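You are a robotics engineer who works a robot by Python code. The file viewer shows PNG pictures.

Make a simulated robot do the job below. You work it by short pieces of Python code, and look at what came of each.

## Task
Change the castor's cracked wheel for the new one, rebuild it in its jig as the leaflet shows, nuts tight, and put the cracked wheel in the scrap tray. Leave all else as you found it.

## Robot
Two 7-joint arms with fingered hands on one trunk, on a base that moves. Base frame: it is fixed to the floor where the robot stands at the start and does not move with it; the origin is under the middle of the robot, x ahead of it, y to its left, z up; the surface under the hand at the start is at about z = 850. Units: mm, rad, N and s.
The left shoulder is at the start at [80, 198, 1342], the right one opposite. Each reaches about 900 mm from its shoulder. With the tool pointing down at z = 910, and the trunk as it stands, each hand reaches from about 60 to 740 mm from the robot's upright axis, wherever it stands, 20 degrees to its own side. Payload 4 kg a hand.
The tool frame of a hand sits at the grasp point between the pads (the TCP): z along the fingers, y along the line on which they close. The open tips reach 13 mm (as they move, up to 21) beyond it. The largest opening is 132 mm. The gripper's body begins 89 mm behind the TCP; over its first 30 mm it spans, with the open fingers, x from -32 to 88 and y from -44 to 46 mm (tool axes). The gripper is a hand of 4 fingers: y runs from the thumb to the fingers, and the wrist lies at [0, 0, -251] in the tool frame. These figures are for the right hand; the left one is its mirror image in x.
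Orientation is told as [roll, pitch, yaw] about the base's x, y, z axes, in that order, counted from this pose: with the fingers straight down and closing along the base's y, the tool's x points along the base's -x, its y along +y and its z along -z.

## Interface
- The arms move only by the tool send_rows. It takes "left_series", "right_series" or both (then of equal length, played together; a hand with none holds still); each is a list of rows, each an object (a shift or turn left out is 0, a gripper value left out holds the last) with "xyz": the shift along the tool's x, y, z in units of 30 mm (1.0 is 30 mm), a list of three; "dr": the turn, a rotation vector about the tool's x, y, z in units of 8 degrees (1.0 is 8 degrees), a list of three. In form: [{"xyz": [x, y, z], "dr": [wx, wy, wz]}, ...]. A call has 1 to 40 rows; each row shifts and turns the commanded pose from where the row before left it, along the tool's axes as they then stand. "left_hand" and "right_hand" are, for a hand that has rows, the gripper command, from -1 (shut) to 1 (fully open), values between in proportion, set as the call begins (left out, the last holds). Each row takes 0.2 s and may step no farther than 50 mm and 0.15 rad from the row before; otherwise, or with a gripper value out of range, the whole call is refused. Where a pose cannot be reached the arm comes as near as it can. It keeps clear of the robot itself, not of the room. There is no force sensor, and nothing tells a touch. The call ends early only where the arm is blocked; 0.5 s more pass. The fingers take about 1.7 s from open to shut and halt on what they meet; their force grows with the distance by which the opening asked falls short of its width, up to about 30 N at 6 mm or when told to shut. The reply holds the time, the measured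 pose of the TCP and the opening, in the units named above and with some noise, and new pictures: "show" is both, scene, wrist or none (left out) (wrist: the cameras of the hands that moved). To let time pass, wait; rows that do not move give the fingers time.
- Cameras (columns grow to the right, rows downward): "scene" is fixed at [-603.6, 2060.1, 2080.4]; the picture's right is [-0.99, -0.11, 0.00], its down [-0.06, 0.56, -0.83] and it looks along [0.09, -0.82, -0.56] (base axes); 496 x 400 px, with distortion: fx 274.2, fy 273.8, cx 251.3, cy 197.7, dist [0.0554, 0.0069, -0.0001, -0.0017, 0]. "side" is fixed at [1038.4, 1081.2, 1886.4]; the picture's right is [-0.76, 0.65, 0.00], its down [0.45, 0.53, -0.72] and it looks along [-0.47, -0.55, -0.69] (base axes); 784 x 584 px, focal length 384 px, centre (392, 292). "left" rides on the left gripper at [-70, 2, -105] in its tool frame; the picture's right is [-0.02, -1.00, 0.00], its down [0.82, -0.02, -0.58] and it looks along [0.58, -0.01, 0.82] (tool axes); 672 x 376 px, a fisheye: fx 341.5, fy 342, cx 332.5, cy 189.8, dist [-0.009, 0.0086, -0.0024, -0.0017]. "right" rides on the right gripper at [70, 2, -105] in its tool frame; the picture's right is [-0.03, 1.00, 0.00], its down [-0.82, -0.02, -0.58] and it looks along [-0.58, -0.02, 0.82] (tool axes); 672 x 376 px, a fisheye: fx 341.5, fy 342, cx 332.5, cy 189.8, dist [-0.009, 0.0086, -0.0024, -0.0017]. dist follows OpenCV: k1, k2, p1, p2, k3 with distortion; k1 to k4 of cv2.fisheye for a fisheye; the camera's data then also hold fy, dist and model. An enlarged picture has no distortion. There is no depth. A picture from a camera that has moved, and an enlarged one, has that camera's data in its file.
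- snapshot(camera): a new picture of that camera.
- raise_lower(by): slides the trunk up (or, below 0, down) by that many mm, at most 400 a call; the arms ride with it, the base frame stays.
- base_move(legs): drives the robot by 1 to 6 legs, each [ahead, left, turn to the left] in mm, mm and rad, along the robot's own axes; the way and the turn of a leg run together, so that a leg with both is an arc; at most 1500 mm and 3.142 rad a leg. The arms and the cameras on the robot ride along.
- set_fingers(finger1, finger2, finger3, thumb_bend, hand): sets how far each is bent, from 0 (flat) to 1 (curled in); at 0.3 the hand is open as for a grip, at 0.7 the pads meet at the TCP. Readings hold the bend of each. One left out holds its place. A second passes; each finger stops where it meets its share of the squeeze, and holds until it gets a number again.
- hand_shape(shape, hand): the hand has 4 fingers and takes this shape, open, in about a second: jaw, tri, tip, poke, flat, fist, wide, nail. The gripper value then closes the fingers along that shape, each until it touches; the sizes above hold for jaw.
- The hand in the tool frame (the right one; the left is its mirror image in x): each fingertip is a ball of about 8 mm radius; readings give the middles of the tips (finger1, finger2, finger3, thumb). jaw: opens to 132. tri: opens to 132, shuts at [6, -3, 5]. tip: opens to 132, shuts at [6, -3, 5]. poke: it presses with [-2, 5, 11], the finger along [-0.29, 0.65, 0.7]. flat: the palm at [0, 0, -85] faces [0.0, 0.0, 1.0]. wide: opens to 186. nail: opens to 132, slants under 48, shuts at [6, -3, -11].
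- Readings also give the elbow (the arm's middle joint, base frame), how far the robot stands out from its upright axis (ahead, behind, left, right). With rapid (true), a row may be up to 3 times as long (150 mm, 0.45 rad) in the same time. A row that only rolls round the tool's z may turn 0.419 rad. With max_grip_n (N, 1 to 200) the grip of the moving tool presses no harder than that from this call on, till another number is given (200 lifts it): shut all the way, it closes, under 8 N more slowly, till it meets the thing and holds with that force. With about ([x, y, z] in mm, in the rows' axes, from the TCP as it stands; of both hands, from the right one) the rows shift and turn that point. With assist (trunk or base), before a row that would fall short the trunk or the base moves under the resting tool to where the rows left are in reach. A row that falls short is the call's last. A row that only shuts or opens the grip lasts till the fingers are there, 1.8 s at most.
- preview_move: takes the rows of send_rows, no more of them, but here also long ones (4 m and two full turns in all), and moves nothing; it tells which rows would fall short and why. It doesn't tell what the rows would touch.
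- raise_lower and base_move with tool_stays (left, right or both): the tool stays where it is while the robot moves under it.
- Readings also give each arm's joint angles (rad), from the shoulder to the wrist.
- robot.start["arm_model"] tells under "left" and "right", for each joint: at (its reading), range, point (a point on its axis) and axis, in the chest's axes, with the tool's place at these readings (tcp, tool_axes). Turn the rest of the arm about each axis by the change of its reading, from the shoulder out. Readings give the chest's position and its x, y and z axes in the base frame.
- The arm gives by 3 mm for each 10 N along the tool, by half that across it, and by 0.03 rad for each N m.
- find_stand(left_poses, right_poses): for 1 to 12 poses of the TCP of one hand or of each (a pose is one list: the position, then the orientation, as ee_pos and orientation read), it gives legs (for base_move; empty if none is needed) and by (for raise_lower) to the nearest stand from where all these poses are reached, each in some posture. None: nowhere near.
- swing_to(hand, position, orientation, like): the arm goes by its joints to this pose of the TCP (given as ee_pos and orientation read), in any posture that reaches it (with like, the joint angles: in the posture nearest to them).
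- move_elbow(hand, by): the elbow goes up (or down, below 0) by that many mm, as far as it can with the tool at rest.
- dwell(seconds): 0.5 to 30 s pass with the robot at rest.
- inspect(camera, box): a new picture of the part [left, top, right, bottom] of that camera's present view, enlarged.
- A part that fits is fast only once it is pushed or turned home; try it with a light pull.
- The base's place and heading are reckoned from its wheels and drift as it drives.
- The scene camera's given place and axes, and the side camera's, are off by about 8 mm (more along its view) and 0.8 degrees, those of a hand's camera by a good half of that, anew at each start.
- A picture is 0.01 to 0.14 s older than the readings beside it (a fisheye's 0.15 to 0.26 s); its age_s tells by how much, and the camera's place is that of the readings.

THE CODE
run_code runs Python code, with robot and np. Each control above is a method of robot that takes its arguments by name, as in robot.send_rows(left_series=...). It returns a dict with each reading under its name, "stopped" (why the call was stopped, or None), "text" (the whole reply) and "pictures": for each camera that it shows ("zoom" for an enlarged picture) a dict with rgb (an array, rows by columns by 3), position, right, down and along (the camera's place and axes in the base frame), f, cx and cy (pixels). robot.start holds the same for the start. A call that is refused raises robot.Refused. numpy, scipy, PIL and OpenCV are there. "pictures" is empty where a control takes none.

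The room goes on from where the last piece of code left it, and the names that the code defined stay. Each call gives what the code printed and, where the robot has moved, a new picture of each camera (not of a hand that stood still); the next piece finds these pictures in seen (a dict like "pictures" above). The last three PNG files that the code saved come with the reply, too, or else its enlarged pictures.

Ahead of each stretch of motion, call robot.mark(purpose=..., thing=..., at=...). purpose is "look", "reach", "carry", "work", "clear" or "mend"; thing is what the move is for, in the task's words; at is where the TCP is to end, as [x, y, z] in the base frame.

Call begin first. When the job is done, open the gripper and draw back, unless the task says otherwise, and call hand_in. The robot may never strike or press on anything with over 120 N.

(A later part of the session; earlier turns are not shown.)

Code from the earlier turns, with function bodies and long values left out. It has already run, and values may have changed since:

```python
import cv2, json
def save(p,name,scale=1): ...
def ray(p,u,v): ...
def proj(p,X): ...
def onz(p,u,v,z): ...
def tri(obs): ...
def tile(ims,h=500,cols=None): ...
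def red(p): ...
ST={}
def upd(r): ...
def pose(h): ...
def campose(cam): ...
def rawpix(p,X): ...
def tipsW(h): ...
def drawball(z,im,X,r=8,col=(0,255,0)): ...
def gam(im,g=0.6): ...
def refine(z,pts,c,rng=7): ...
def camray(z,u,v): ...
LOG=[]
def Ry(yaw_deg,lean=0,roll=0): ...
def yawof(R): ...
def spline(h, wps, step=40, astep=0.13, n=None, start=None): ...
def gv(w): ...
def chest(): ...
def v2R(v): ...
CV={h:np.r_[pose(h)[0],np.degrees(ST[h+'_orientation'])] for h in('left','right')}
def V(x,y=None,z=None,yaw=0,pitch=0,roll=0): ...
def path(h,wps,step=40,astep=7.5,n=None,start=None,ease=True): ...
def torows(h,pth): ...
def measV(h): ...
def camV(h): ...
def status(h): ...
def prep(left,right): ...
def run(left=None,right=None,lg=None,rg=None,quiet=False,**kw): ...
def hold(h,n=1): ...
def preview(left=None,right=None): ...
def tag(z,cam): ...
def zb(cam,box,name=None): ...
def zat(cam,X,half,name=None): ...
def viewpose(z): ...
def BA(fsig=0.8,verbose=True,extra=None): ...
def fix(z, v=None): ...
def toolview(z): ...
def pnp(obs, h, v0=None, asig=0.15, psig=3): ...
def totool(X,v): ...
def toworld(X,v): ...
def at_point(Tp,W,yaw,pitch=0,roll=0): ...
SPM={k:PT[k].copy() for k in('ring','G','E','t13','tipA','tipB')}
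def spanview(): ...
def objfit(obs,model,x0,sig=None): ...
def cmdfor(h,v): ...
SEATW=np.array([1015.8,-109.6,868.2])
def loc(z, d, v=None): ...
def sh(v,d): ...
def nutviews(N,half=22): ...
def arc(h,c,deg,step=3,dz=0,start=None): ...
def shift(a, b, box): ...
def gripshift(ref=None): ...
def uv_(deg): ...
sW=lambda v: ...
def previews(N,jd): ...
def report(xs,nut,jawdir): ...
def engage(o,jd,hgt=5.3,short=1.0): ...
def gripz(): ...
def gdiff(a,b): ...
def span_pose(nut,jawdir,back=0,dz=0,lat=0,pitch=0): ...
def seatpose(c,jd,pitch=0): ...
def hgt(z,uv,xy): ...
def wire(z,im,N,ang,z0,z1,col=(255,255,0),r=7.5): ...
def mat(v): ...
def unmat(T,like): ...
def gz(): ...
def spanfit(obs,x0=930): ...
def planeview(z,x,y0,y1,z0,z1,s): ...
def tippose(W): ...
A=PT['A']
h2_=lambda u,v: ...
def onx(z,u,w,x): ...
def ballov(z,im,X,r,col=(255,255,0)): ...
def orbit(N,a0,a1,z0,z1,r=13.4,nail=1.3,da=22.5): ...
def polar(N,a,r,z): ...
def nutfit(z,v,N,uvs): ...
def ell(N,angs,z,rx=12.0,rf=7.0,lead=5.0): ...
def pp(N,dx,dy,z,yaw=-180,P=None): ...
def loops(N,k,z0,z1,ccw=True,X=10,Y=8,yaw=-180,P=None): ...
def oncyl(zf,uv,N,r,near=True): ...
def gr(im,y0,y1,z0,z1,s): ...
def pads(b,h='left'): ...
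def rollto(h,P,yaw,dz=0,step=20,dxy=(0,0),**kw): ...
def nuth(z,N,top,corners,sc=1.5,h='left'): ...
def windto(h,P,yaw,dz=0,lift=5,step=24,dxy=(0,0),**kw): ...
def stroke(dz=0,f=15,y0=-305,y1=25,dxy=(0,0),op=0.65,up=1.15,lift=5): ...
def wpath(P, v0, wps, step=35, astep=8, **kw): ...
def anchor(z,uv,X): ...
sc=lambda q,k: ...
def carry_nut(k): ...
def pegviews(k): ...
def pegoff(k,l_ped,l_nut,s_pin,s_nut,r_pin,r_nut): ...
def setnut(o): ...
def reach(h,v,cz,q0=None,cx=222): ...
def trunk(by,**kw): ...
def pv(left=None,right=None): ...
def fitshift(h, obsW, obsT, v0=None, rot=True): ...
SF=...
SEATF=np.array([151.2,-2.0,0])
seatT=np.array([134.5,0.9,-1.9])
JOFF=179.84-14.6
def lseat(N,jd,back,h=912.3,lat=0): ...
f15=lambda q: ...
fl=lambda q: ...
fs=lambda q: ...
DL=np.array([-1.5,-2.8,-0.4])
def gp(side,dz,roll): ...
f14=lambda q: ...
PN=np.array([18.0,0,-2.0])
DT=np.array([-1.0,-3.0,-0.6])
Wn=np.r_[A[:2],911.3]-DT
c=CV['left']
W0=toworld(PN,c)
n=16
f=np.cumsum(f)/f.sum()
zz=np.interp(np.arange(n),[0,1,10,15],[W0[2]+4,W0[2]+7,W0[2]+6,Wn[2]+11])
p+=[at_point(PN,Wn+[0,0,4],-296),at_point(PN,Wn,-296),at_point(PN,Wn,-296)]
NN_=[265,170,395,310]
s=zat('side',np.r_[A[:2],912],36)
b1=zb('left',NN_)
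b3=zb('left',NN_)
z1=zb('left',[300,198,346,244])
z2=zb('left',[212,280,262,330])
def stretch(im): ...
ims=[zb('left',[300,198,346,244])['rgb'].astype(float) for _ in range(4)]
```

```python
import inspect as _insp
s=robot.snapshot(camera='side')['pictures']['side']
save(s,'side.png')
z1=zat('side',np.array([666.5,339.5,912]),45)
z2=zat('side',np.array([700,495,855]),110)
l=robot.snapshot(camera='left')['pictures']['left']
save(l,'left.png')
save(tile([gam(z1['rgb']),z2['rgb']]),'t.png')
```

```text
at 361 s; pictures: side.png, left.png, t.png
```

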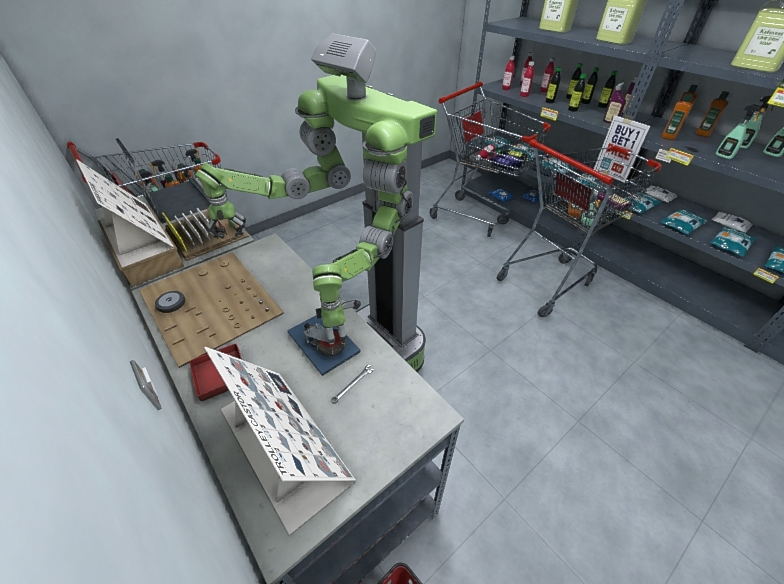

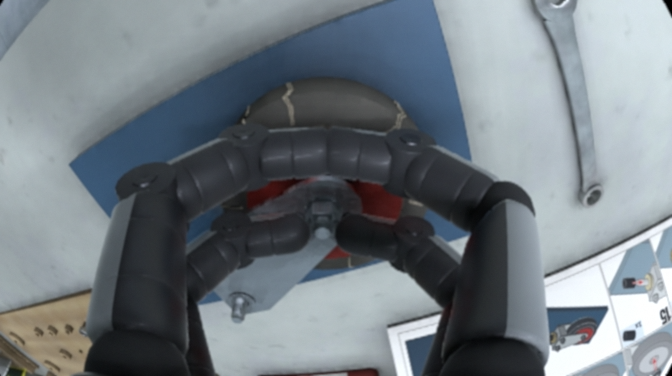

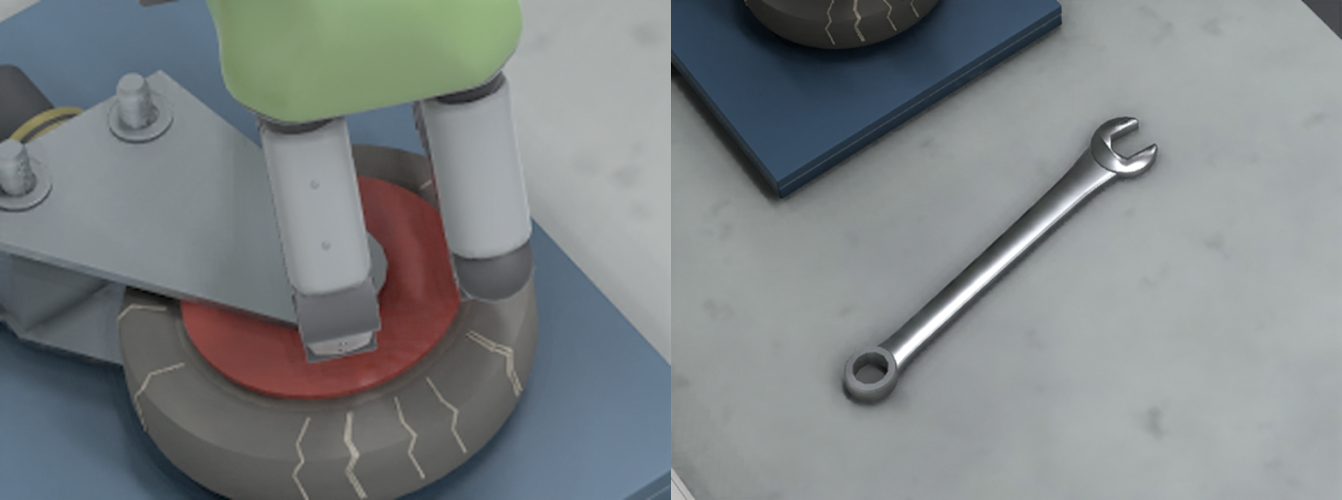

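```python
np.set_printoptions(precision=2,suppress=True,linewidth=160)
print(SPM,SF,SEATF,SEATW,seatT,DL,JOFF)
print(ST)
print([ (j['range']) for j in robot.start['arm_model']['left']['joints']] if 'joints' in robot.start['arm_model']['left'] else robot.start['arm_model']['left'])
```

```text
{'ring': array([ 864.48, -111.52,  872.57]), 'G': array([ 913.89, -111.68,  871.06]), 'E': array([ 951.85, -111.48,  870.89]), 't13': array([ 984.2 , -112.08,  870.94]), 'tipA': array([1027.79, -114.43,  870.69]), 'tipB': array([1023.9 ,  -99.31,  871.28]), 'cA': array([1013. , -117.1,  871.5]), 'cB': array([1010. , -104.3,  871.5])} {'ring': array([0. , 0. , 4.2]), 'tipA': array([163.2,   2.8,   3.2]), 'tipB': array([159.3, -12.3,   3.2]), 'cA': array([148.4,   5.5,   3.2]), 'cB': array([145.4,  -7.3,   3.2])} [151.2  -2.    0. ] [1015.8 -109.6  868.2] [134.5   0.9  -1.9] [-1.5 -2.8 -0.4] 165.24
{'stopped': None, 'time_s': 361.1, 'left_ee_pos': [649.1, 346.3, 910.5], 'left_orientation': [-0.002, 0.004, 2.698], 'left_grip_width': 0.1, 'left_shape': 'nail', 'left_bend': [0.77, 0.73, 0.72, 0.87], 'left_fingertips': [[-18.3, 2.0, -11.7], [17.4, 11.9, -9.8], [18.5, -12.6, -10.1], [-19.6, -4.3, -12.0]], 'left_joint angles': [0.407, -0.494, 1.415, 0.997, 0.96, -2.464, -1.461], 'left_elbow': [370.0, 229.2, 1094.1], 'right_ee_pos': [698.4, -297.9, 990.5], 'right_orientation': [-0.001, -0.002, 1.051], 'right_grip_width': 38.8, 'right_shape': 'nail', 'right_bend': [0.62, 0.62, 0.62, 0.46], 'right_fingertips': [[18.0, 27.9, -10.9], [-18.0, 28.2, -11.2], [-17.8, -27.7, -11.0], [19.0, -27.9, -10.7]], 'right_joint angles': [0.251, -0.328, 1.637, 0.702, 2.009, 2.686, -0.866], 'right_elbow': [414.3, -224.7, 1147.6], 'trunk travel left (down, up)': [-719.0, 121.0], 'robot x, y, heading': [216.1, -0.4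, -0.001], 'stands out': [558.0, 275.0, 414.0, 385.0], 'chest position': [222.6, 2.3, 1314.1], 'chest axes': [[1.0, -0.002, -0.0016], [0.002, 1.0, -0.0001], [0.0016, 0.0001, 1.0]], 'arm_model': {'left': {'at': [0.4379, -0.59359, 1.66452, 0.97546, 1.23395, -2.79514, 2.36667], 'range': [[-1.8675, 1.8675], [-1.15192, 2.16421], [-0.45379, 1.65806], [0.03491, 2.56563], [-2.86234, 2.86234], [-2.86234, 2.86234], [-3.00197, 3.00197]], 'point': [[76.3, 196.2, 100.6], [76.5, 196.3, 0.5], [-8.2, 156.6, -139.0], [141.1, 226.5, -187.4], [234.6, 270.3, -174.4], [401.4, 348.4, -78.9], [401.8, 348.6, -148.9]], 'axis': [[-0.0026, -0.0009, 1.0], [0.424, -0.9057, 0.0003], [0.424, -0.9057, 0.0003], [0.424, -0.9057, 0.0003], [-0.8039, -0.3765, -0.4603], [-0.6216, -0.6068, 0.4954], [-0.0053, -0.0025, 1.0]], 'slides': [False, False, False, False, False, False, False], 'tcp': [402.8, 349.0, -330.2], 'tool_axes': [[-1.0, 0.0004, -0.0053], [0.0004, 1.0, 0.0025], [0.0053, 0.0025, -1.0]]}, 'right': {'at': [-0.32201, 0.79238, 0.54123, 0.61069, 2.13436, 2.52898, 0.88593], 'range': [[-1.8675, 1.8675], [-1.15192, 2.16421], [-0.45379, 1.65806], [0.03491, 2.56563], [-2.86234, 2.86234], [-2.86234, 2.86234], [-3.00197, 3.00197]], 'point': [[76.3, -198.8, 100.2], [76.5, -198.7, 0.2], [190.3, -160.8, -117.4], [353.2, -106.4, -121.4], [451.9, -73.5, -119.0], [634.9, -12.4, -42.8], [635.2, -12.3, -112.8]], 'axis': [[0.0026, 0.0009, -1.0], [0.3165, -0.9486, 0.0], [0.3165, -0.9486, 0.0], [0.3165, -0.9486, 0.0], [0.8822, 0.2944, 0.3674], [0.55, 0.6711, -0.4971], [0.0042, 0.0012, -1.0]], 'slides': [False, False, False, False, False, False, False], 'tcp': [636.0, -12.1, -294.2], 'tool_axes': [[-1.0, 0.0003, -0.0042], [0.0003, 1.0, 0.0012], [0.0042, 0.0012, -1.0]]}}, 'stopped in leg 1': "the robot was blocked (the scanner: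 something stands in the base's way); the commanded pose is now the measured one", "left joints allow a turn about the tool's z of": [1.745, -4.538], "right joints allow a turn about the tool's z of": [4.014, -2.094]}
{'at': [0.4379, -0.59359, 1.66452, 0.97546, 1.23395, -2.79514, 2.36667], 'range': [[-1.8675, 1.8675], [-1.15192, 2.16421], [-0.45379, 1.65806], [0.03491, 2.56563], [-2.86234, 2.86234], [-2.86234, 2.86234], [-3.00197, 3.00197]], 'point': [[76.3, 196.2, 100.6], [76.5, 196.3, 0.5], [-8.2, 156.6, -139.0], [141.1, 226.5, -187.4], [234.6, 270.3, -174.4], [401.4, 348.4, -78.9], [401.8, 348.6, -148.9]], 'axis': [[-0.0026, -0.0009, 1.0], [0.424, -0.9057, 0.0003], [0.424, -0.9057, 0.0003], [0.424, -0.9057, 0.0003], [-0.8039, -0.3765, -0.4603], [-0.6216, -0.6068, 0.4954], [-0.0053, -0.0025, 1.0]], 'slides': [False, False, False, False, False, False, False], 'tcp': [402.8, 349.0, -330.2], 'tool_axes': [[-1.0, 0.0004, -0.0053], [0.0004, 1.0, 0.0025], [0.0053, 0.0025, -1.0]]}
at 361 s; pictures: none, as the robot has not moved
```

```python
v=lseat(A,124.5,0,912);print(v)
for cz in (1314,1280,1250):
    q=np.array([0.105,-0.061,1.477,0.342,0.766,-2.1,1.0]);print(cz)
    for d in range(0,161,20):
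        vv=arc('left',A,d+1e-3,999,start=v)[-1];e,q=reach('left',vv,cz,q);print(d,vv[[0,1,5]].round(0),e,q)
z2=zat('side',np.array([700,495,855]),95);save(z2,'z2.png');print(z2['rgb'].shape)
```

```text
[769.3  253.81 910.5    0.     0.   -40.74]
1314
0 [769. 254. -41.] 0.0 [ 0.12 -0.03  1.48  0.24  0.71 -2.08  1.45]
20 [792. 294. -21.] 0.0 [ 0.19  0.15  1.34  0.15  0.68 -2.03  1.7 ]
40 [800. 340.  -1.] 0.0 [ 0.28  0.27  1.26  0.09  0.65 -1.99  1.94]
60 [792. 386.  19.] 0.0 [ 0.36  0.32  1.22  0.06  0.64 -1.96  2.19]
80 [769. 426.  39.] 0.0 [ 0.45  0.28  1.26  0.06  0.65 -1.97  2.45]
100 [733. 456.  59.] 0.0 [ 0.53  0.18  1.38  0.06  0.65 -1.98  2.72]
120 [689. 471.  79.] 5.5 [ 0.62 -0.01  1.56  0.06  0.65 -1.97  2.97]
140 [643. 471.  99.] 67.1 [ 0.78 -0.14  1.63  0.06  0.67 -1.85  2.97]
160 [599. 455. 119.] 135.5 [ 0.94 -0.23  1.63  0.06  0.72 -1.73  2.97]
1280
0 [769. 254. -41.] 0.0 [ 0.12 -0.01  1.56  0.19  0.76 -2.17  1.5 ]
20 [792. 294. -21.] 0.0 [ 0.19  0.17  1.42  0.11  0.73 -2.11  1.74]
40 [800. 340.  -1.] 0.0 [ 0.28  0.29  1.33  0.06  0.7  -2.07  1.99]
60 [792. 386.  19.] 0.0 [ 0.36  0.33  1.28  0.06  0.7  -2.07  2.24]
80 [769. 426.  39.] 0.0 [ 0.45  0.29  1.32  0.06  0.7  -2.07  2.51]
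100 [733. 456.  59.] 0.0 [ 0.53  0.19  1.44  0.06  0.71 -2.09  2.78]
120 [689. 471.  79.] 16.4 [ 0.63 -0.01  1.63  0.06  0.7  -2.04  2.97]
140 [643. 471.  99.] 82.5 [ 0.79 -0.08  1.63  0.06  0.71 -1.92  2.97]
160 [599. 455. 119.] 152.7 [ 0.95 -0.17  1.63  0.06  0.76 -1.81  2.97]
1250
0 [769. 254. -41.] 0.0 [ 0.12  0.02  1.63  0.14  0.8  -2.24  1.54]
20 [792. 294. -21.] 0.0 [ 0.19  0.2   1.49  0.06  0.77 -2.19  1.78]
40 [800. 340.  -1.] 0.0 [ 0.28  0.31  1.37  0.06  0.76 -2.17  2.04]
60 [792. 386.  19.] 0.0 [ 0.36  0.35  1.32  0.06  0.75 -2.16  2.3 ]
80 [769. 426.  39.] 0.0 [ 0.45  0.31  1.36  0.06  0.76 -2.17  2.56]
100 [733. 456.  59.] 0.0 [ 0.53  0.21  1.47  0.06  0.77 -2.18  2.84]
120 [689. 471.  79.] 28.6 [ 0.65  0.04  1.63  0.06  0.74 -2.11  2.97]
140 [643. 471.  99.] 96.3 [ 0.8  -0.03  1.63  0.06  0.75 -1.99  2.97]
160 [599. 455. 119.] 167.7 [ 0.96 -0.12  1.63  0.06  0.79 -1.87  2.97]
(584, 784, 3)
at 361 s; pictures: z2.png
```

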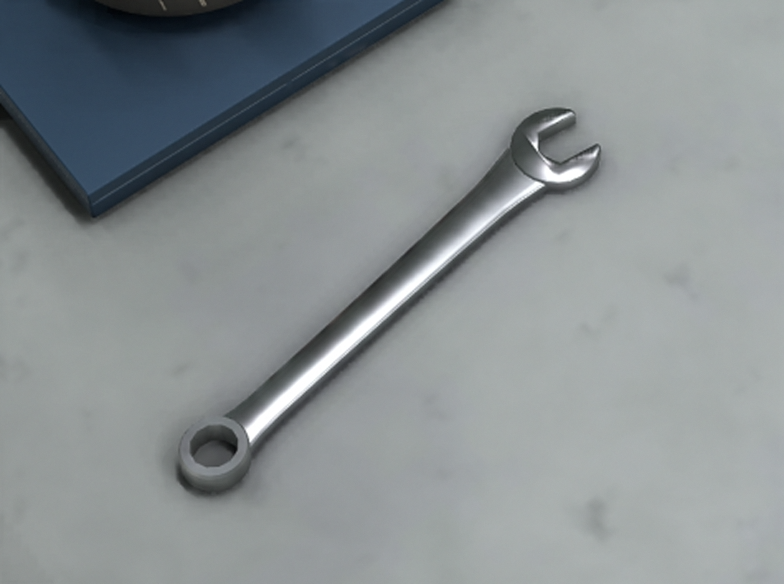

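```python
zs=anchor(z2,(89,204),[753,413,865.9])
xs=objfit([(zs,{'ring':(214,445),'tipA':(600,146),'tipB':(573,112)})],SF,[775,506,855,0,0,188])
for k,uv,zz in (('ring',(214,445),859.4),('tipA',(600,146),857.5),('tipB',(573,112),857.5)): print(k,onz(zs,*uv,zz))
zl=zb('left',[540,150,640,250]);save(zl,'zl.png')
```

```text
anchor side [-1.8 -0.7  0.9]
obj [ 780.02  532.3   901.91 -126.5     7.54  188.2 ] res 0.0
ring [770.43 506.57 859.4 ]
tipA [612.77 497.67 857.5 ]
tipB [611.08 481.49 857.5 ]
at 361 s; pictures: zl.png
```

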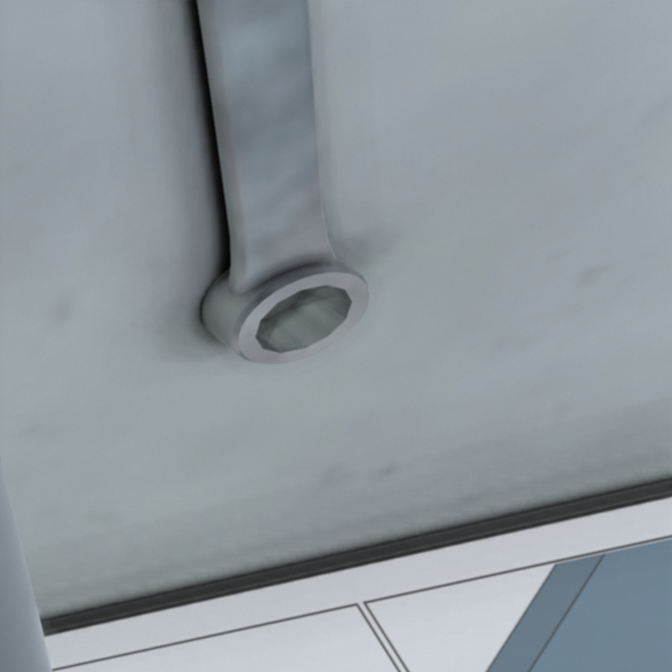

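```python
v=measV('left');print(v,camV('left'))
zf=fix(zl,np.r_[v[:3],(v[3:]+camV('left')[3:])/2])
print(onz(zf,304,316,859.4), tri([(zf,304,316),(zs,214,445)]) if True else 0)
```

```text
[ 649.1   346.3   910.5    -0.11    0.23 -205.42] [ 650.61  346.23  909.45   -0.22    0.2  -205.37]
[770.92 505.87 859.4 ] (array([770.66, 506.17, 859.3 ]), [np.float64(0.41094792295392596), np.float64(0.4109479229541366)])
at 361 s; pictures: none, as the robot has not moved
```

```python
RG=np.array([770.7,506.2,859.4]);HY=187.6
g=V(RG[:2].tolist()+[0],yaw=HY-180);g[:3]+=18*uv_(HY)-DL*[1,1,0];g[2]=850.0;print(g)
c=CV['left']
robot.mark(purpose='clear',thing='axle nut',at=list(c[:3]+[0,0,24]))
run(left=[c,c,sh(c,[0,0,3]),sh(c,[0,0,14])],lg=gv(34),max_grip_n=6,quiet=True)
robot.mark(purpose='reach',thing='spanner',at=list(g[:3]))
p=path('left',[V(660,362,945,-190),V(715,440,950,-90),V(g[0]-2,g[1]-6,905,0),V(g[0],g[1],875,g[5])],step=35,astep=16)
print(len(p))
r=run(left=p+[p[-1]],rapid=True)
za=zat('side',np.array([666.5,339.5,913]),16)
zl=zb('left',[220,60,460,300]);save(zl,'zl.png');save(gam(za['rgb']),'za.png')
```

```text
[754.36 506.62 850.     0.     0.     7.6 ]
15
366.6 l cmd [754.4 506.6 875.    0.    0.    7.6] err [-2.16 -2.72 -2.1   0.17  0.06  0.71] camerr [-1.42 -2.01 -3.23  0.07 -0.02  0.65] w 33.6 q [0.599, 0.393, 0.93, 0.293, 0.644, -1.972, 1.766] chestz 1310.5
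at 367 s; pictures: scene, left, side, zl.png, za.png
```

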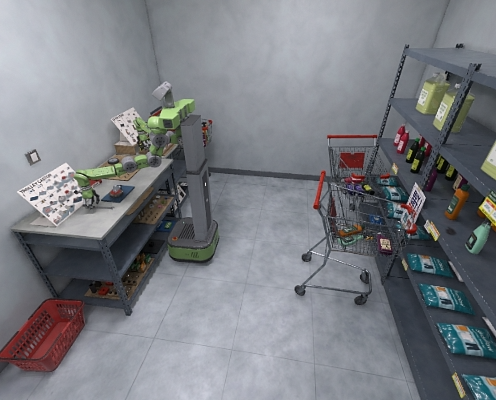

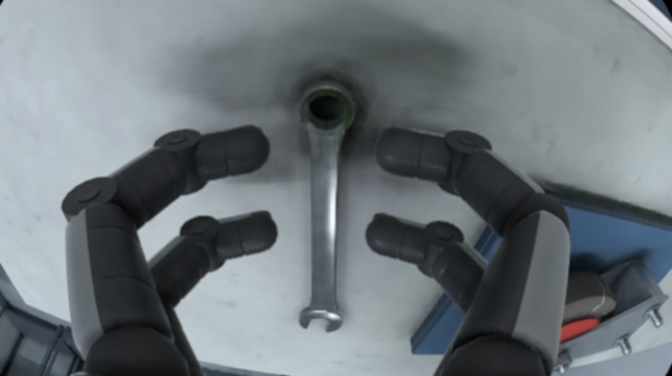

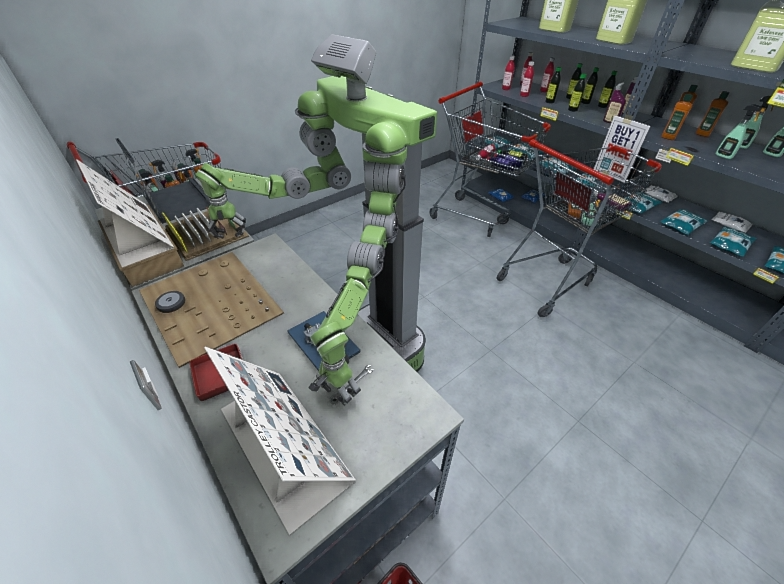

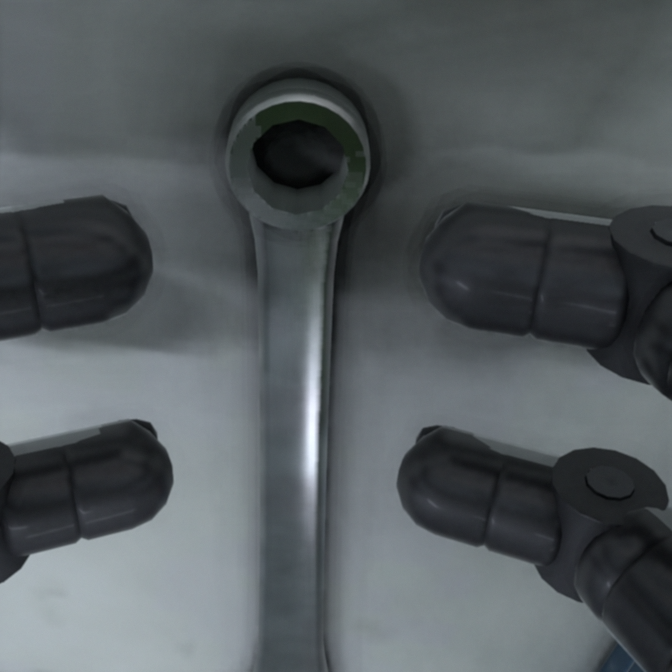

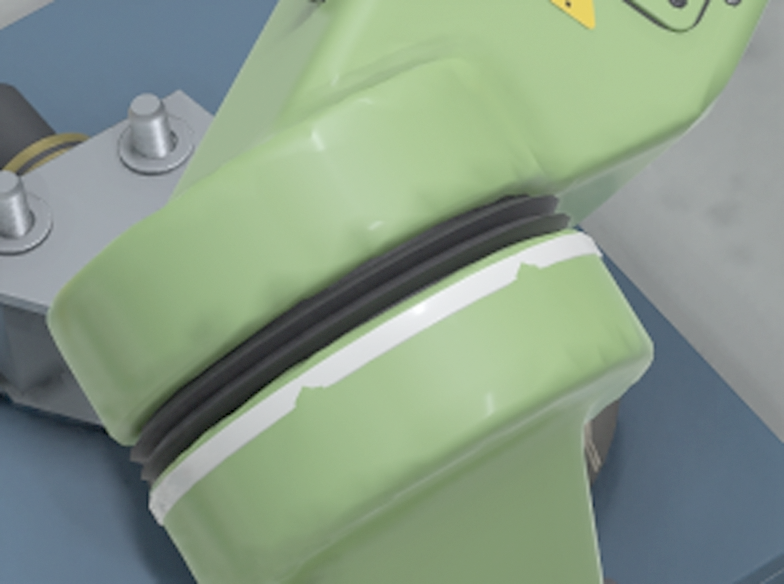

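```python
t=toolview(zl)
def ont(t,u,v,zz):
    d=ray(t,u,v);return t['position']+d*(zz-t['position'][2])/d[2]
for zz in (12,13,14,15): print(zz,ont(t,298,165,zz),ont(t,292,600,zz+2))
print(totool(RG,measV('left')),totool(RG,camV('left')))
```

```text
12 [-22.89  -1.28  12.  ] [75.36 -1.73 14.  ]
13 [-22.48  -1.27  13.  ] [76.58 -1.72 15.  ]
14 [-22.07  -1.26  14.  ] [77.79 -1.72 16.  ]
15 [-21.66  -1.24  15.  ] [79.01 -1.71 17.  ]
[-18.65  -0.44  13.48] [-17.8   -0.99  12.37]
at 367 s; pictures: none, as the robot has not moved
```

```python
print(ont(t,482,262,-11),ont(t,92,258,-11),ont(t,448,482,-11),ont(t,122,478,-11),ST['left_fingertips'])
# ring diameter as a range check
for zz in (10,13,16,19,22): print(zz,np.linalg.norm(ont(t,228,165,zz)-ont(t,368,165,zz)))
zj=zb('left',[280,290,360,350]);zs2=zat('side',np.array([765,505,860]),45);save(tile([zj,gam(zs2['rgb'])],584),'t.png')
```

```text
[-20.25 -24.82 -11.  ] [-19.34  24.06 -11.  ] [ 17.19 -24.99 -11.  ] [ 17.94  24.01 -11.  ] [[-17.6, 24.8, -9.4], [18.5, 25.0, -10.3], [18.8, -25.6, -9.8], [-19.4, -25.1, -9.4]]
10 19.948923704715888
13 20.45953267660331
16 20.970141648490724
19 21.480750620378142
22 21.991359592265564
at 367 s; pictures: t.png
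```

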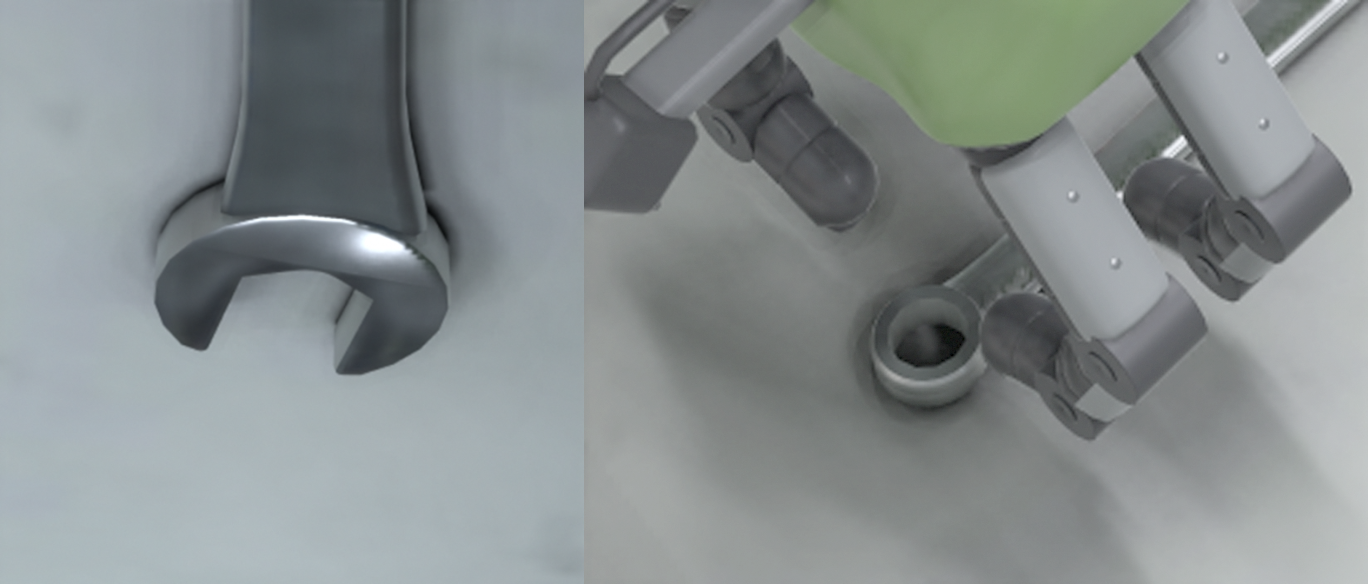

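```python
zf=fix(zs2)
print(onz(zf,343,333,859.4))
for zz in (882,884,886): print(zz,onz(zf,251,187,zz),onz(zf,438,335,zz))
print(tipsW('left'))
```

```text
[772.89 507.89 859.4 ]
882 [774.24 483.92 882.  ] [765.8  532.33 882.  ]
884 [774.77 485.11 884.  ] [766.34 533.43 884.  ]
886 [775.3  486.31 886.  ] [766.88 534.53 886.  ]
[array([766.05, 530.96, 882.36]), array([730.3 , 525.94, 883.29]), array([737.31, 475.82, 882.64]), array([775.04, 481.84, 882.21])]
at 367 s; pictures: none, as the robot has not moved
```

```python
g[:3]+=3*uv_(7.6)-0.9*uv_(97.6);g[2]=850.5
run(left=[sh(g,[-1,0,16]),sh(g,[0,0,7]),sh(g,[0,0,2]),g])
run(left=[g],lg=-1,max_grip_n=6)
print(ST['left_fingertips'])
robot.mark(purpose='carry',thing='spanner',at=list(lseat(A,124.5,22,913)[:3]))
run(left=[sh(g,[0,0,6]),sh(g,[0,0,14]),sh(g,[0,0,24])])
print(ST['left_fingertips'])
zl=zb('left',[220,60,460,376]);save(zl,'zl.png')
zs2=zat('side',np.array([700,495,880]),95);save(gam(zs2['rgb']),'t.png')
```

```text
367.9 l cmd [757.5 506.1 850.5   0.    0.    7.6] err [-2.25 -1.22 -1.3   0.29  0.    0.54] camerr [-1.55 -0.45 -1.44  0.28 -0.11  0.51] w 33.6 q [0.597, 0.421, 0.848, 0.297, 0.604, -1.895, 1.724] chestz 1310.5
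369.4 l cmd [757.5 506.1 850.5   0.    0.    7.6] err [-2.25 -1.52 -1.    0.29  0.    0.54] camerr [-1.54 -0.75 -1.16  0.26 -0.05  0.56] w 11.8 q [0.597, 0.421, 0.848, 0.295, 0.606, -1.897, 1.726] chestz 1310.5
[[-18.1, 13.4, -11.4], [17.8, 10.3, -11.2], [17.8, -11.8, -9.6], [-18.0, -16.3, -11.0]]
371.3 l cmd [757.5 506.1 874.5   0.    0.    7.6] err [-2.75 -0.62  0.1   0.23 -0.06  0.54] camerr [-2.71 -1.04 -2.08  0.25 -0.23  0.57] w 11.3 q [0.597, 0.4, 0.93, 0.283, 0.641, -1.963, 1.759] chestz 1310.5
[[-18.1, 13.4, -11.4], [17.8, 10.3, -11.2], [17.8, -10.2, -11.3], [-18.0, -16.3, -11.0]]
at 371 s; pictures: scene, left, side, zl.png, t.png
```

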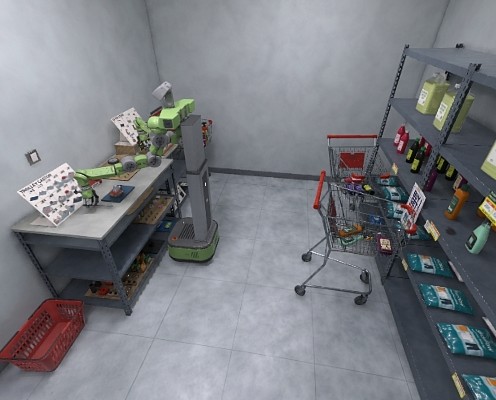

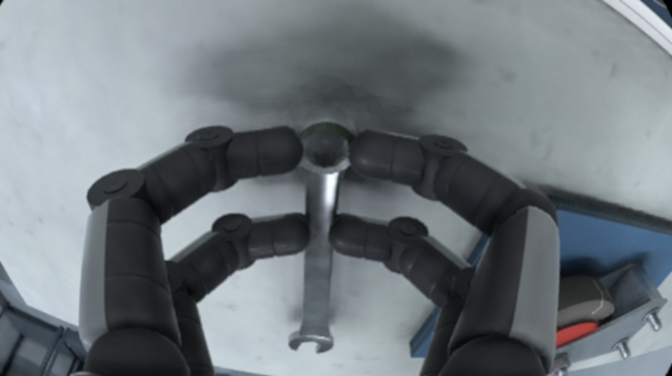

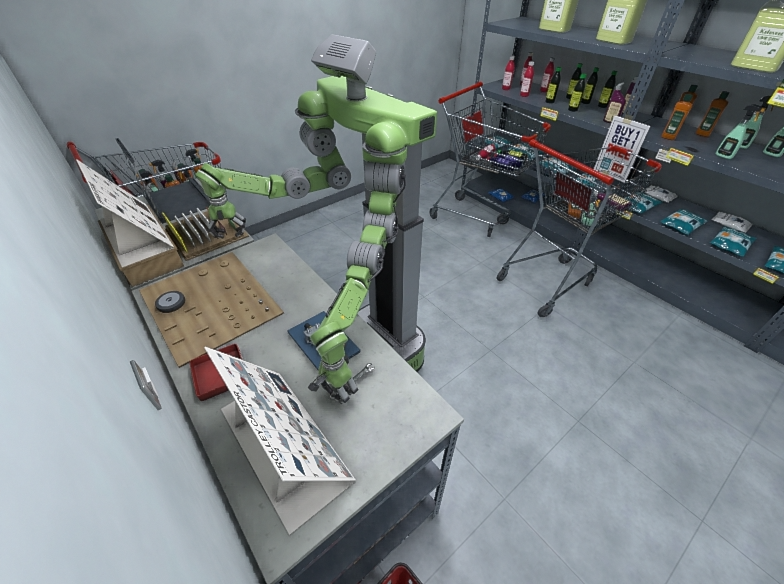

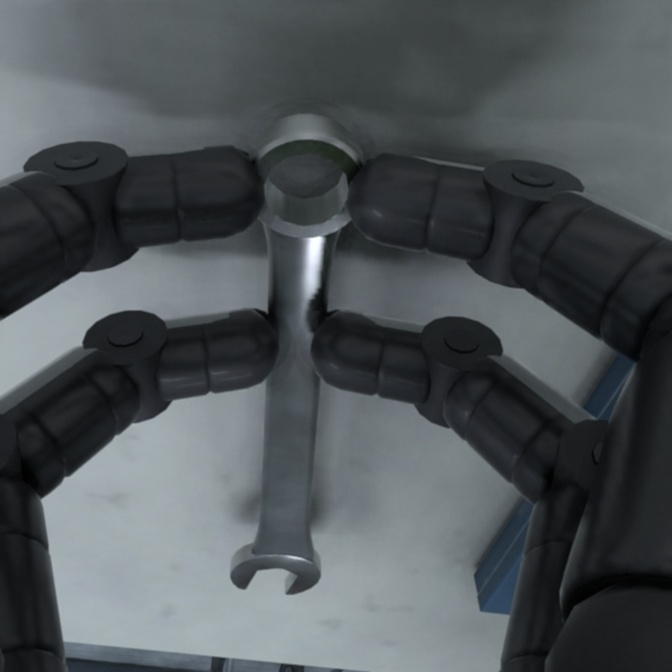

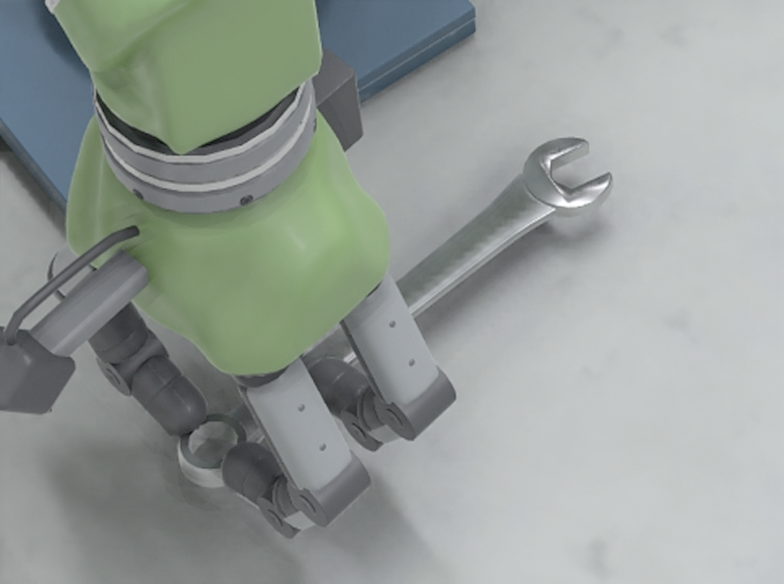

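```python
pre=lseat(A,124.5,22,914.0);print(pre)
p=path('left',[V(765,495,925,5),V(790,400,940,-12),V(790,270,936,-36),sh(pre,[1,0,10]),pre],step=42,astep=7.5);print(len(p))
run(left=p+[p[-1]])
za=zat('side',np.array([672,330,913]),22)
zl=zb('left',[280,296,360,376]);
save(tile([zl,gam(za['rgb'])],672),'t.png');print(zl['rgb'].shape,za['rgb'].shape)
```

```text
[781.76 235.68 912.5    0.     0.   -40.74]
10
374.4 l cmd [781.8 235.7 912.5   0.    0.  -40.7] err [-1.96 -1.58  0.8   0.11 -0.06  0.75] camerr [-0.24 -0.28 -1.35  0.01 -0.04  0.66] w 0.1 q [0.079, 0.003, 1.323, 0.463, 0.799, -2.236, 1.593] chestz 1308.9
(672, 672, 3) (584, 784, 3)
at 374 s; pictures: scene, left, side, t.png
```

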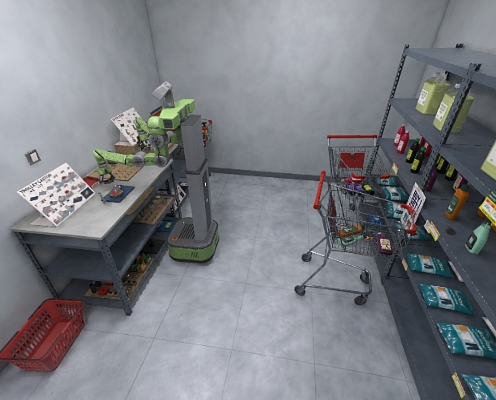

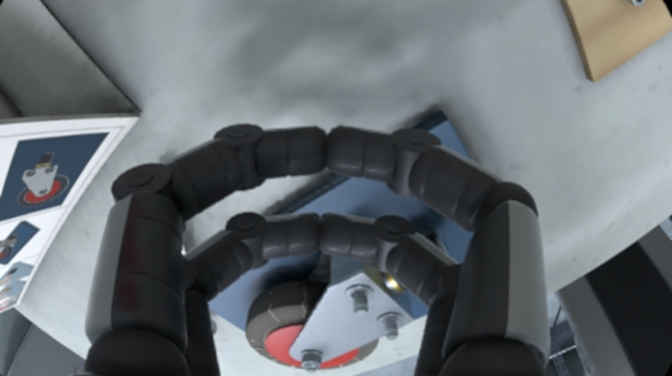

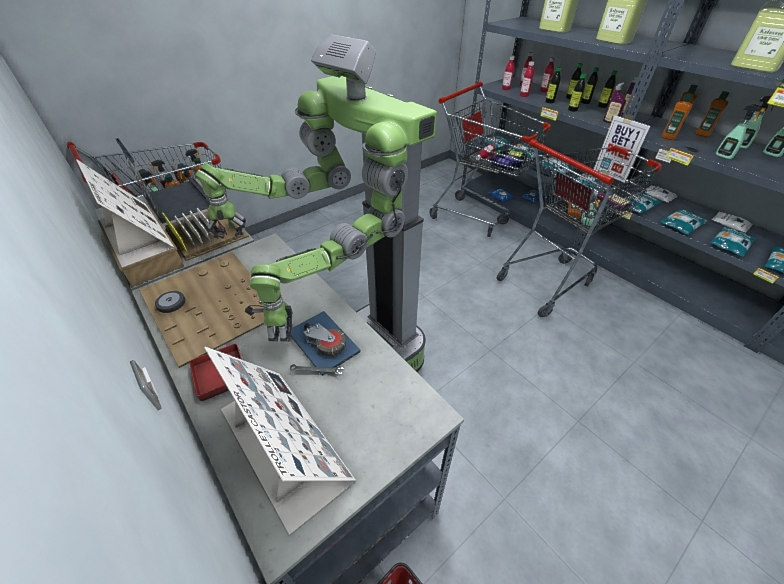

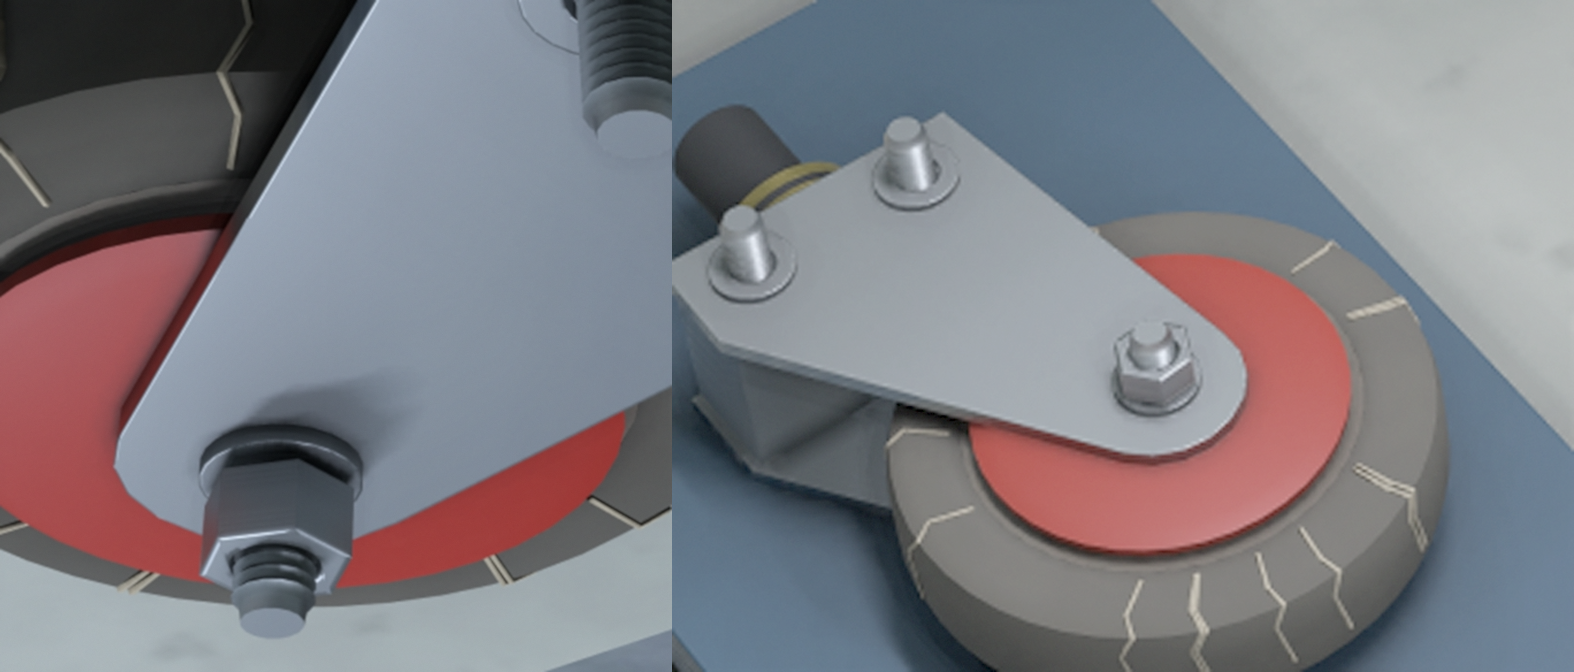

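```python
z2=zb('side',[280,340,360,400]);save(gam(z2['rgb']),'z2.png')
zn=zb('left',[295,340,331,376]);save(gam(zn['rgb']),'zn.png')
zq=zb('side',[324,331,342,345]);save(zq,'zq.png')
print(LOG[-1][:600])
```

```text
time_s: 374.4
left_ee_pos: [779.8, 234.1, 913.3]
left_orientation: [0.002, -0.001, -0.698]
left_grip_width: 0.1
left_shape: nail
left_bend: [0.76, 0.75, 0.76, 0.86]
left_fingertips: [[-17.2, 4.0, -11.1], [17.8, 5.6, -10.8], [17.6, -6.1, -11.1], [-19.3, -6.8, -11.3]]
left_joint angles: [0.079, 0.003, 1.323, 0.463, 0.799, -2.236, 1.593]
left_elbow: [472.3, 214.1, 1134.4]
right_ee_pos: [698.6, -298.1, 990.2]
right_orientation: [-0.001, -0.004, 1.051]
right_grip_width: 38.8
right_shape: nail
right_bend: [0.62, 0.62, 0.62, 0.46]
right_fingertips: [[18.0, 27.9, -10.9], [-18.0, 28.2, -11.2], [-17.8,
at 374 s; pictures: z2.png, zn.png, zq.png
```

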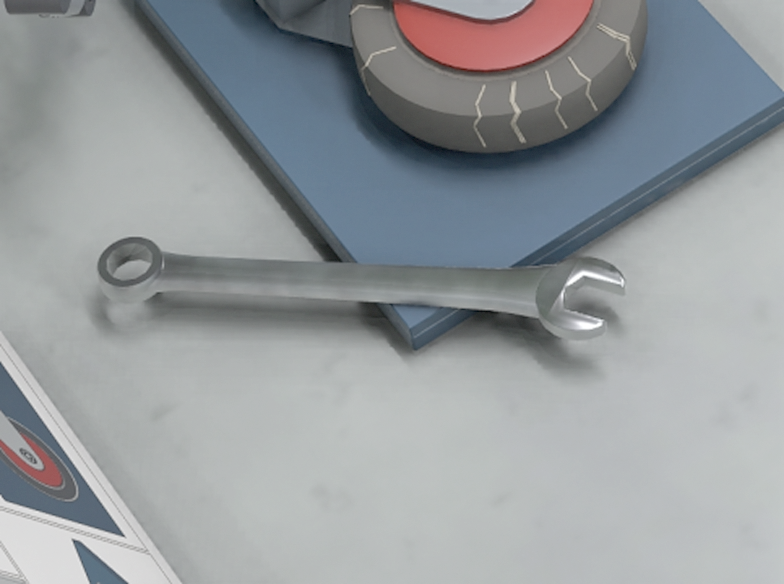

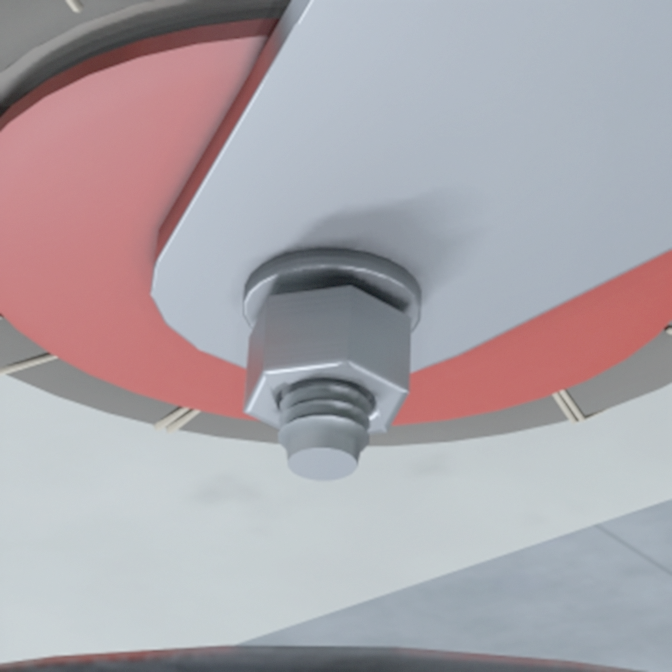

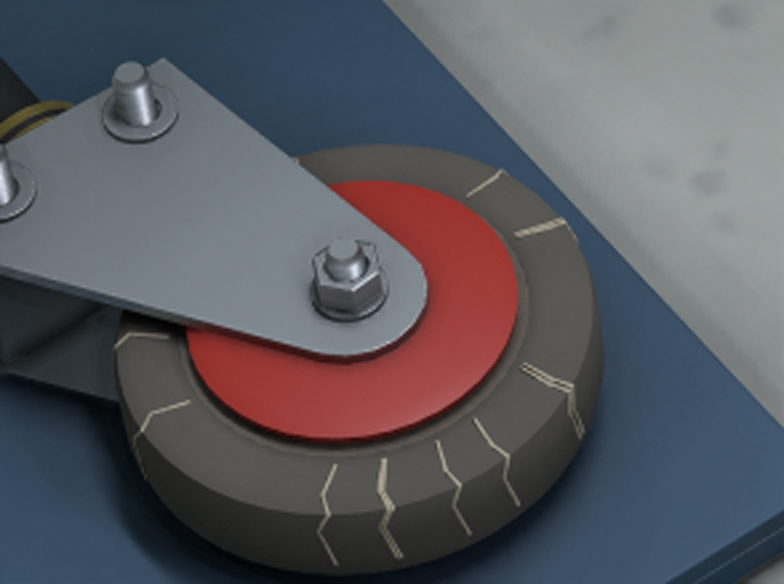

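```python
zf=anchor(zn,(323,464),A)
print('corner top',oncyl(zf,(347,363),A,7.5),'bottom',oncyl(zf,(352,286),A,7.5))
print('left corner top',oncyl(zf,(263,373),A,7.5),'bottom',oncyl(zf,(270,296),A,7.5))
print('washer bottom',oncyl(zf,(333,249),A,8),'top',oncyl(zf,(333,265),A,8))
print('plate', onz(zf,152,293,906.4))
zr=robot.snapshot(camera='right')['pictures']['right'];save(zr,'r.png')
zp=zat('right',np.array([750,-8,868]),12);zp2=zat('right',np.array([750.8,41.5,868]),12)
big=cv2.resize(zn['rgb'][220:500,200:480],None,fx=2.4,fy=2.4,interpolation=cv2.INTER_CUBIC)
save(tile([stretch(big),stretch(zp['rgb'])],672),'t.png')
```

```text
anchor left [-0.5  0.2  1.1]
corner top (np.float64(915.21), np.float64(-54.2)) bottom (np.float64(908.68), np.float64(-54.9))
left corner top (np.float64(915.19), np.float64(5.4)) bottom (np.float64(908.71), np.float64(4.4))
washer bottom (np.float64(905.86), np.float64(-40.9)) top (np.float64(907.27), np.float64(-41.4))
plate [677.52 351.16 906.4 ]
at 374 s; pictures: r.png, t.png
```

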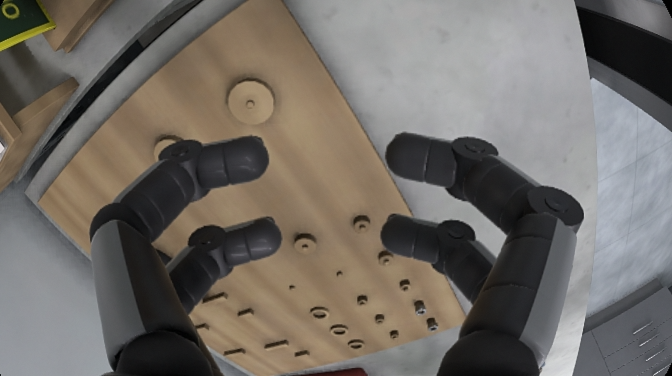

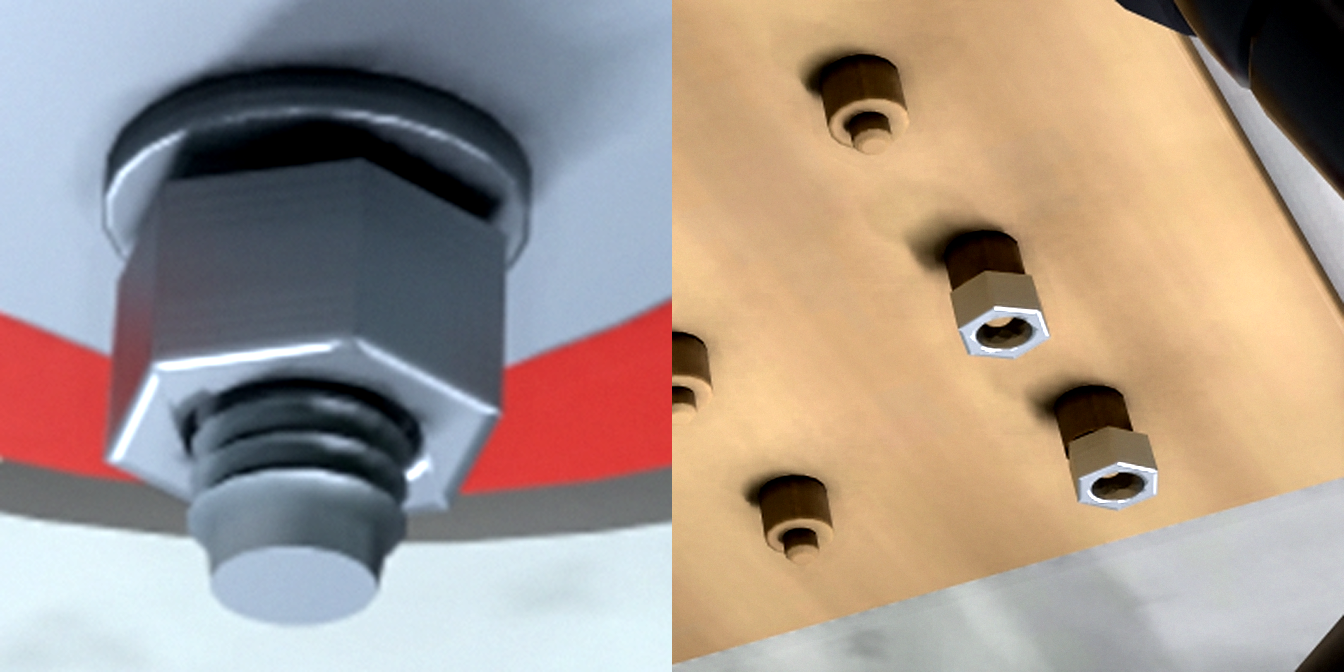

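```python
import os,glob
print([(os.path.basename(f)) for f in sorted(glob.glob('*.png'),key=os.path.getmtime)])
def views():
    out=[]
    for k,v in list(globals().items()):
        if isinstance(v,dict) and 'rgb' in v: out.append((k,v))
        elif isinstance(v,dict):
            for kk,vv in v.items():
                if isinstance(vv,dict) and 'rgb' in vv: out.append((f'{k}[{kk}]',vv))
        elif isinstance(v,(list,tuple)):
            for i,vv in enumerate(v):
                if isinstance(vv,dict) and 'rgb' in vv: out.append((f'{k}[{i}]',vv))
                elif isinstance(vv,(list,tuple)) and len(vv) and isinstance(vv[0],dict) and 'rgb' in vv[0]: out.append((f'{k}[{i}][0]',vv[0]))
    return out
VW=[];ids=set()
for k,v in views():
    if id(v['rgb']) in ids: continue
    ids.add(id(v['rgb']))
    try:
        X=np.array([666.5,339.5,913]);d=X-v['position']
        if d@v['along']<=0: continue
        u=proj(v,X);H,W=v['rgb'].shape[:2];s=v['f']/np.linalg.norm(d)
        if 0<u[0]<W and 0<u[1]<H and s>3: VW.append((k,v,u,s));print(k,v.get('cam'),np.round(v['position']),np.round(u),round(s,1))
    except Exception as e: pass
```

```text
['a.png', 'b.png', 'c.png', 'a3.png', 'a2.png', 'a1.png', 'side.png', 'left.png', 'za.png', 'zl.png', 'z2.png', 'zn.png', 'zq.png', 'r.png', 't.png']
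z1 side [1038. 1081. 1886.] [398. 288.] 4.8
zq side [1038. 1081. 1886.] [374. 264.] 4.8
zl left [ 836.  192. 1016.] [332. 591.] 9.3
l3 left [ 593.  593. 1067.] [298. 333.] 4.8
zf left [ 834.  187. 1021.] [327. 378.] 10.0
OBS[11][0] left [ 700.  353. 1113.] [165. 377.] 4.6
OBS[12][0] left [ 700.  353. 1062.] [105. 417.] 5.2
OBS[18][0] left [ 594.  593. 1067.] [479. 102.] 8.2
OBS[19][0] side [1038. 1081. 1886.] [614. 504.] 4.8
l5 left [ 593.  593. 1067.] [541.  79.] 8.2
s11 side [1038. 1081. 1886.] [606. 512.] 4.8
zs_ side [1039. 1084. 1887.] [308. 543.] 4.0
n1[0] right [ 546.  232. 1033.] [332. 314.] 12.4
n1[1] left [ 594.  593. 1067.] [342. 323.] 8.2
n1[2] side [1038. 1081. 1886.] [390. 296.] 4.8
n2[0] right [ 614.  189. 1034.] [324. 318.] 12.5
n2[1] left [ 594.  594. 1067.] [344. 329.] 8.2
n2[2] side [1038. 1081. 1886.] [390. 296.] 4.8
n3[1] left [ 593.  593. 1067.] [472.  80.] 8.2
n3[2] side [1038. 1081. 1886.] [606. 472.] 4.8
n4[1] left [ 594.  593. 1067.] [221.  56.] 8.2
n4[2] side [1038. 1081. 1886.] [742. 392.] 4.8
ps side [1038. 1081. 1886.] [390. 328.] 4.8
zf2 side [1038. 1081. 1886.] [334. 520.] 4.8
s0 side [1038. 1081. 1886.] [638. 464.] 4.8
b1 left [ 705.  418. 1013.] [324. 250.] 11.7
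s1 side [1038. 1081. 1886.] [638. 464.] 4.8
b2 left [ 721.  408. 1025.] [335. 268.] 11.2
b3 left [ 586.  374. 1014.] [355. 236.] 11.7
s3 side [1038. 1081. 1886.] [638. 464.] 4.8
b4 left [ 731.  396. 1026.] [336. 244.] 11.2
al left [ 821.  198. 1016.] [305. 466.] 10.7
sl side [1040. 1084. 1888.] [595.  21.] 3.2
a2 left [880. 410. 980.] [335. 596.] 8.7
za side [1038. 1081. 1886.] [446. 304.] 4.8
at 374 s; pictures: none, as the robot has not moved
```

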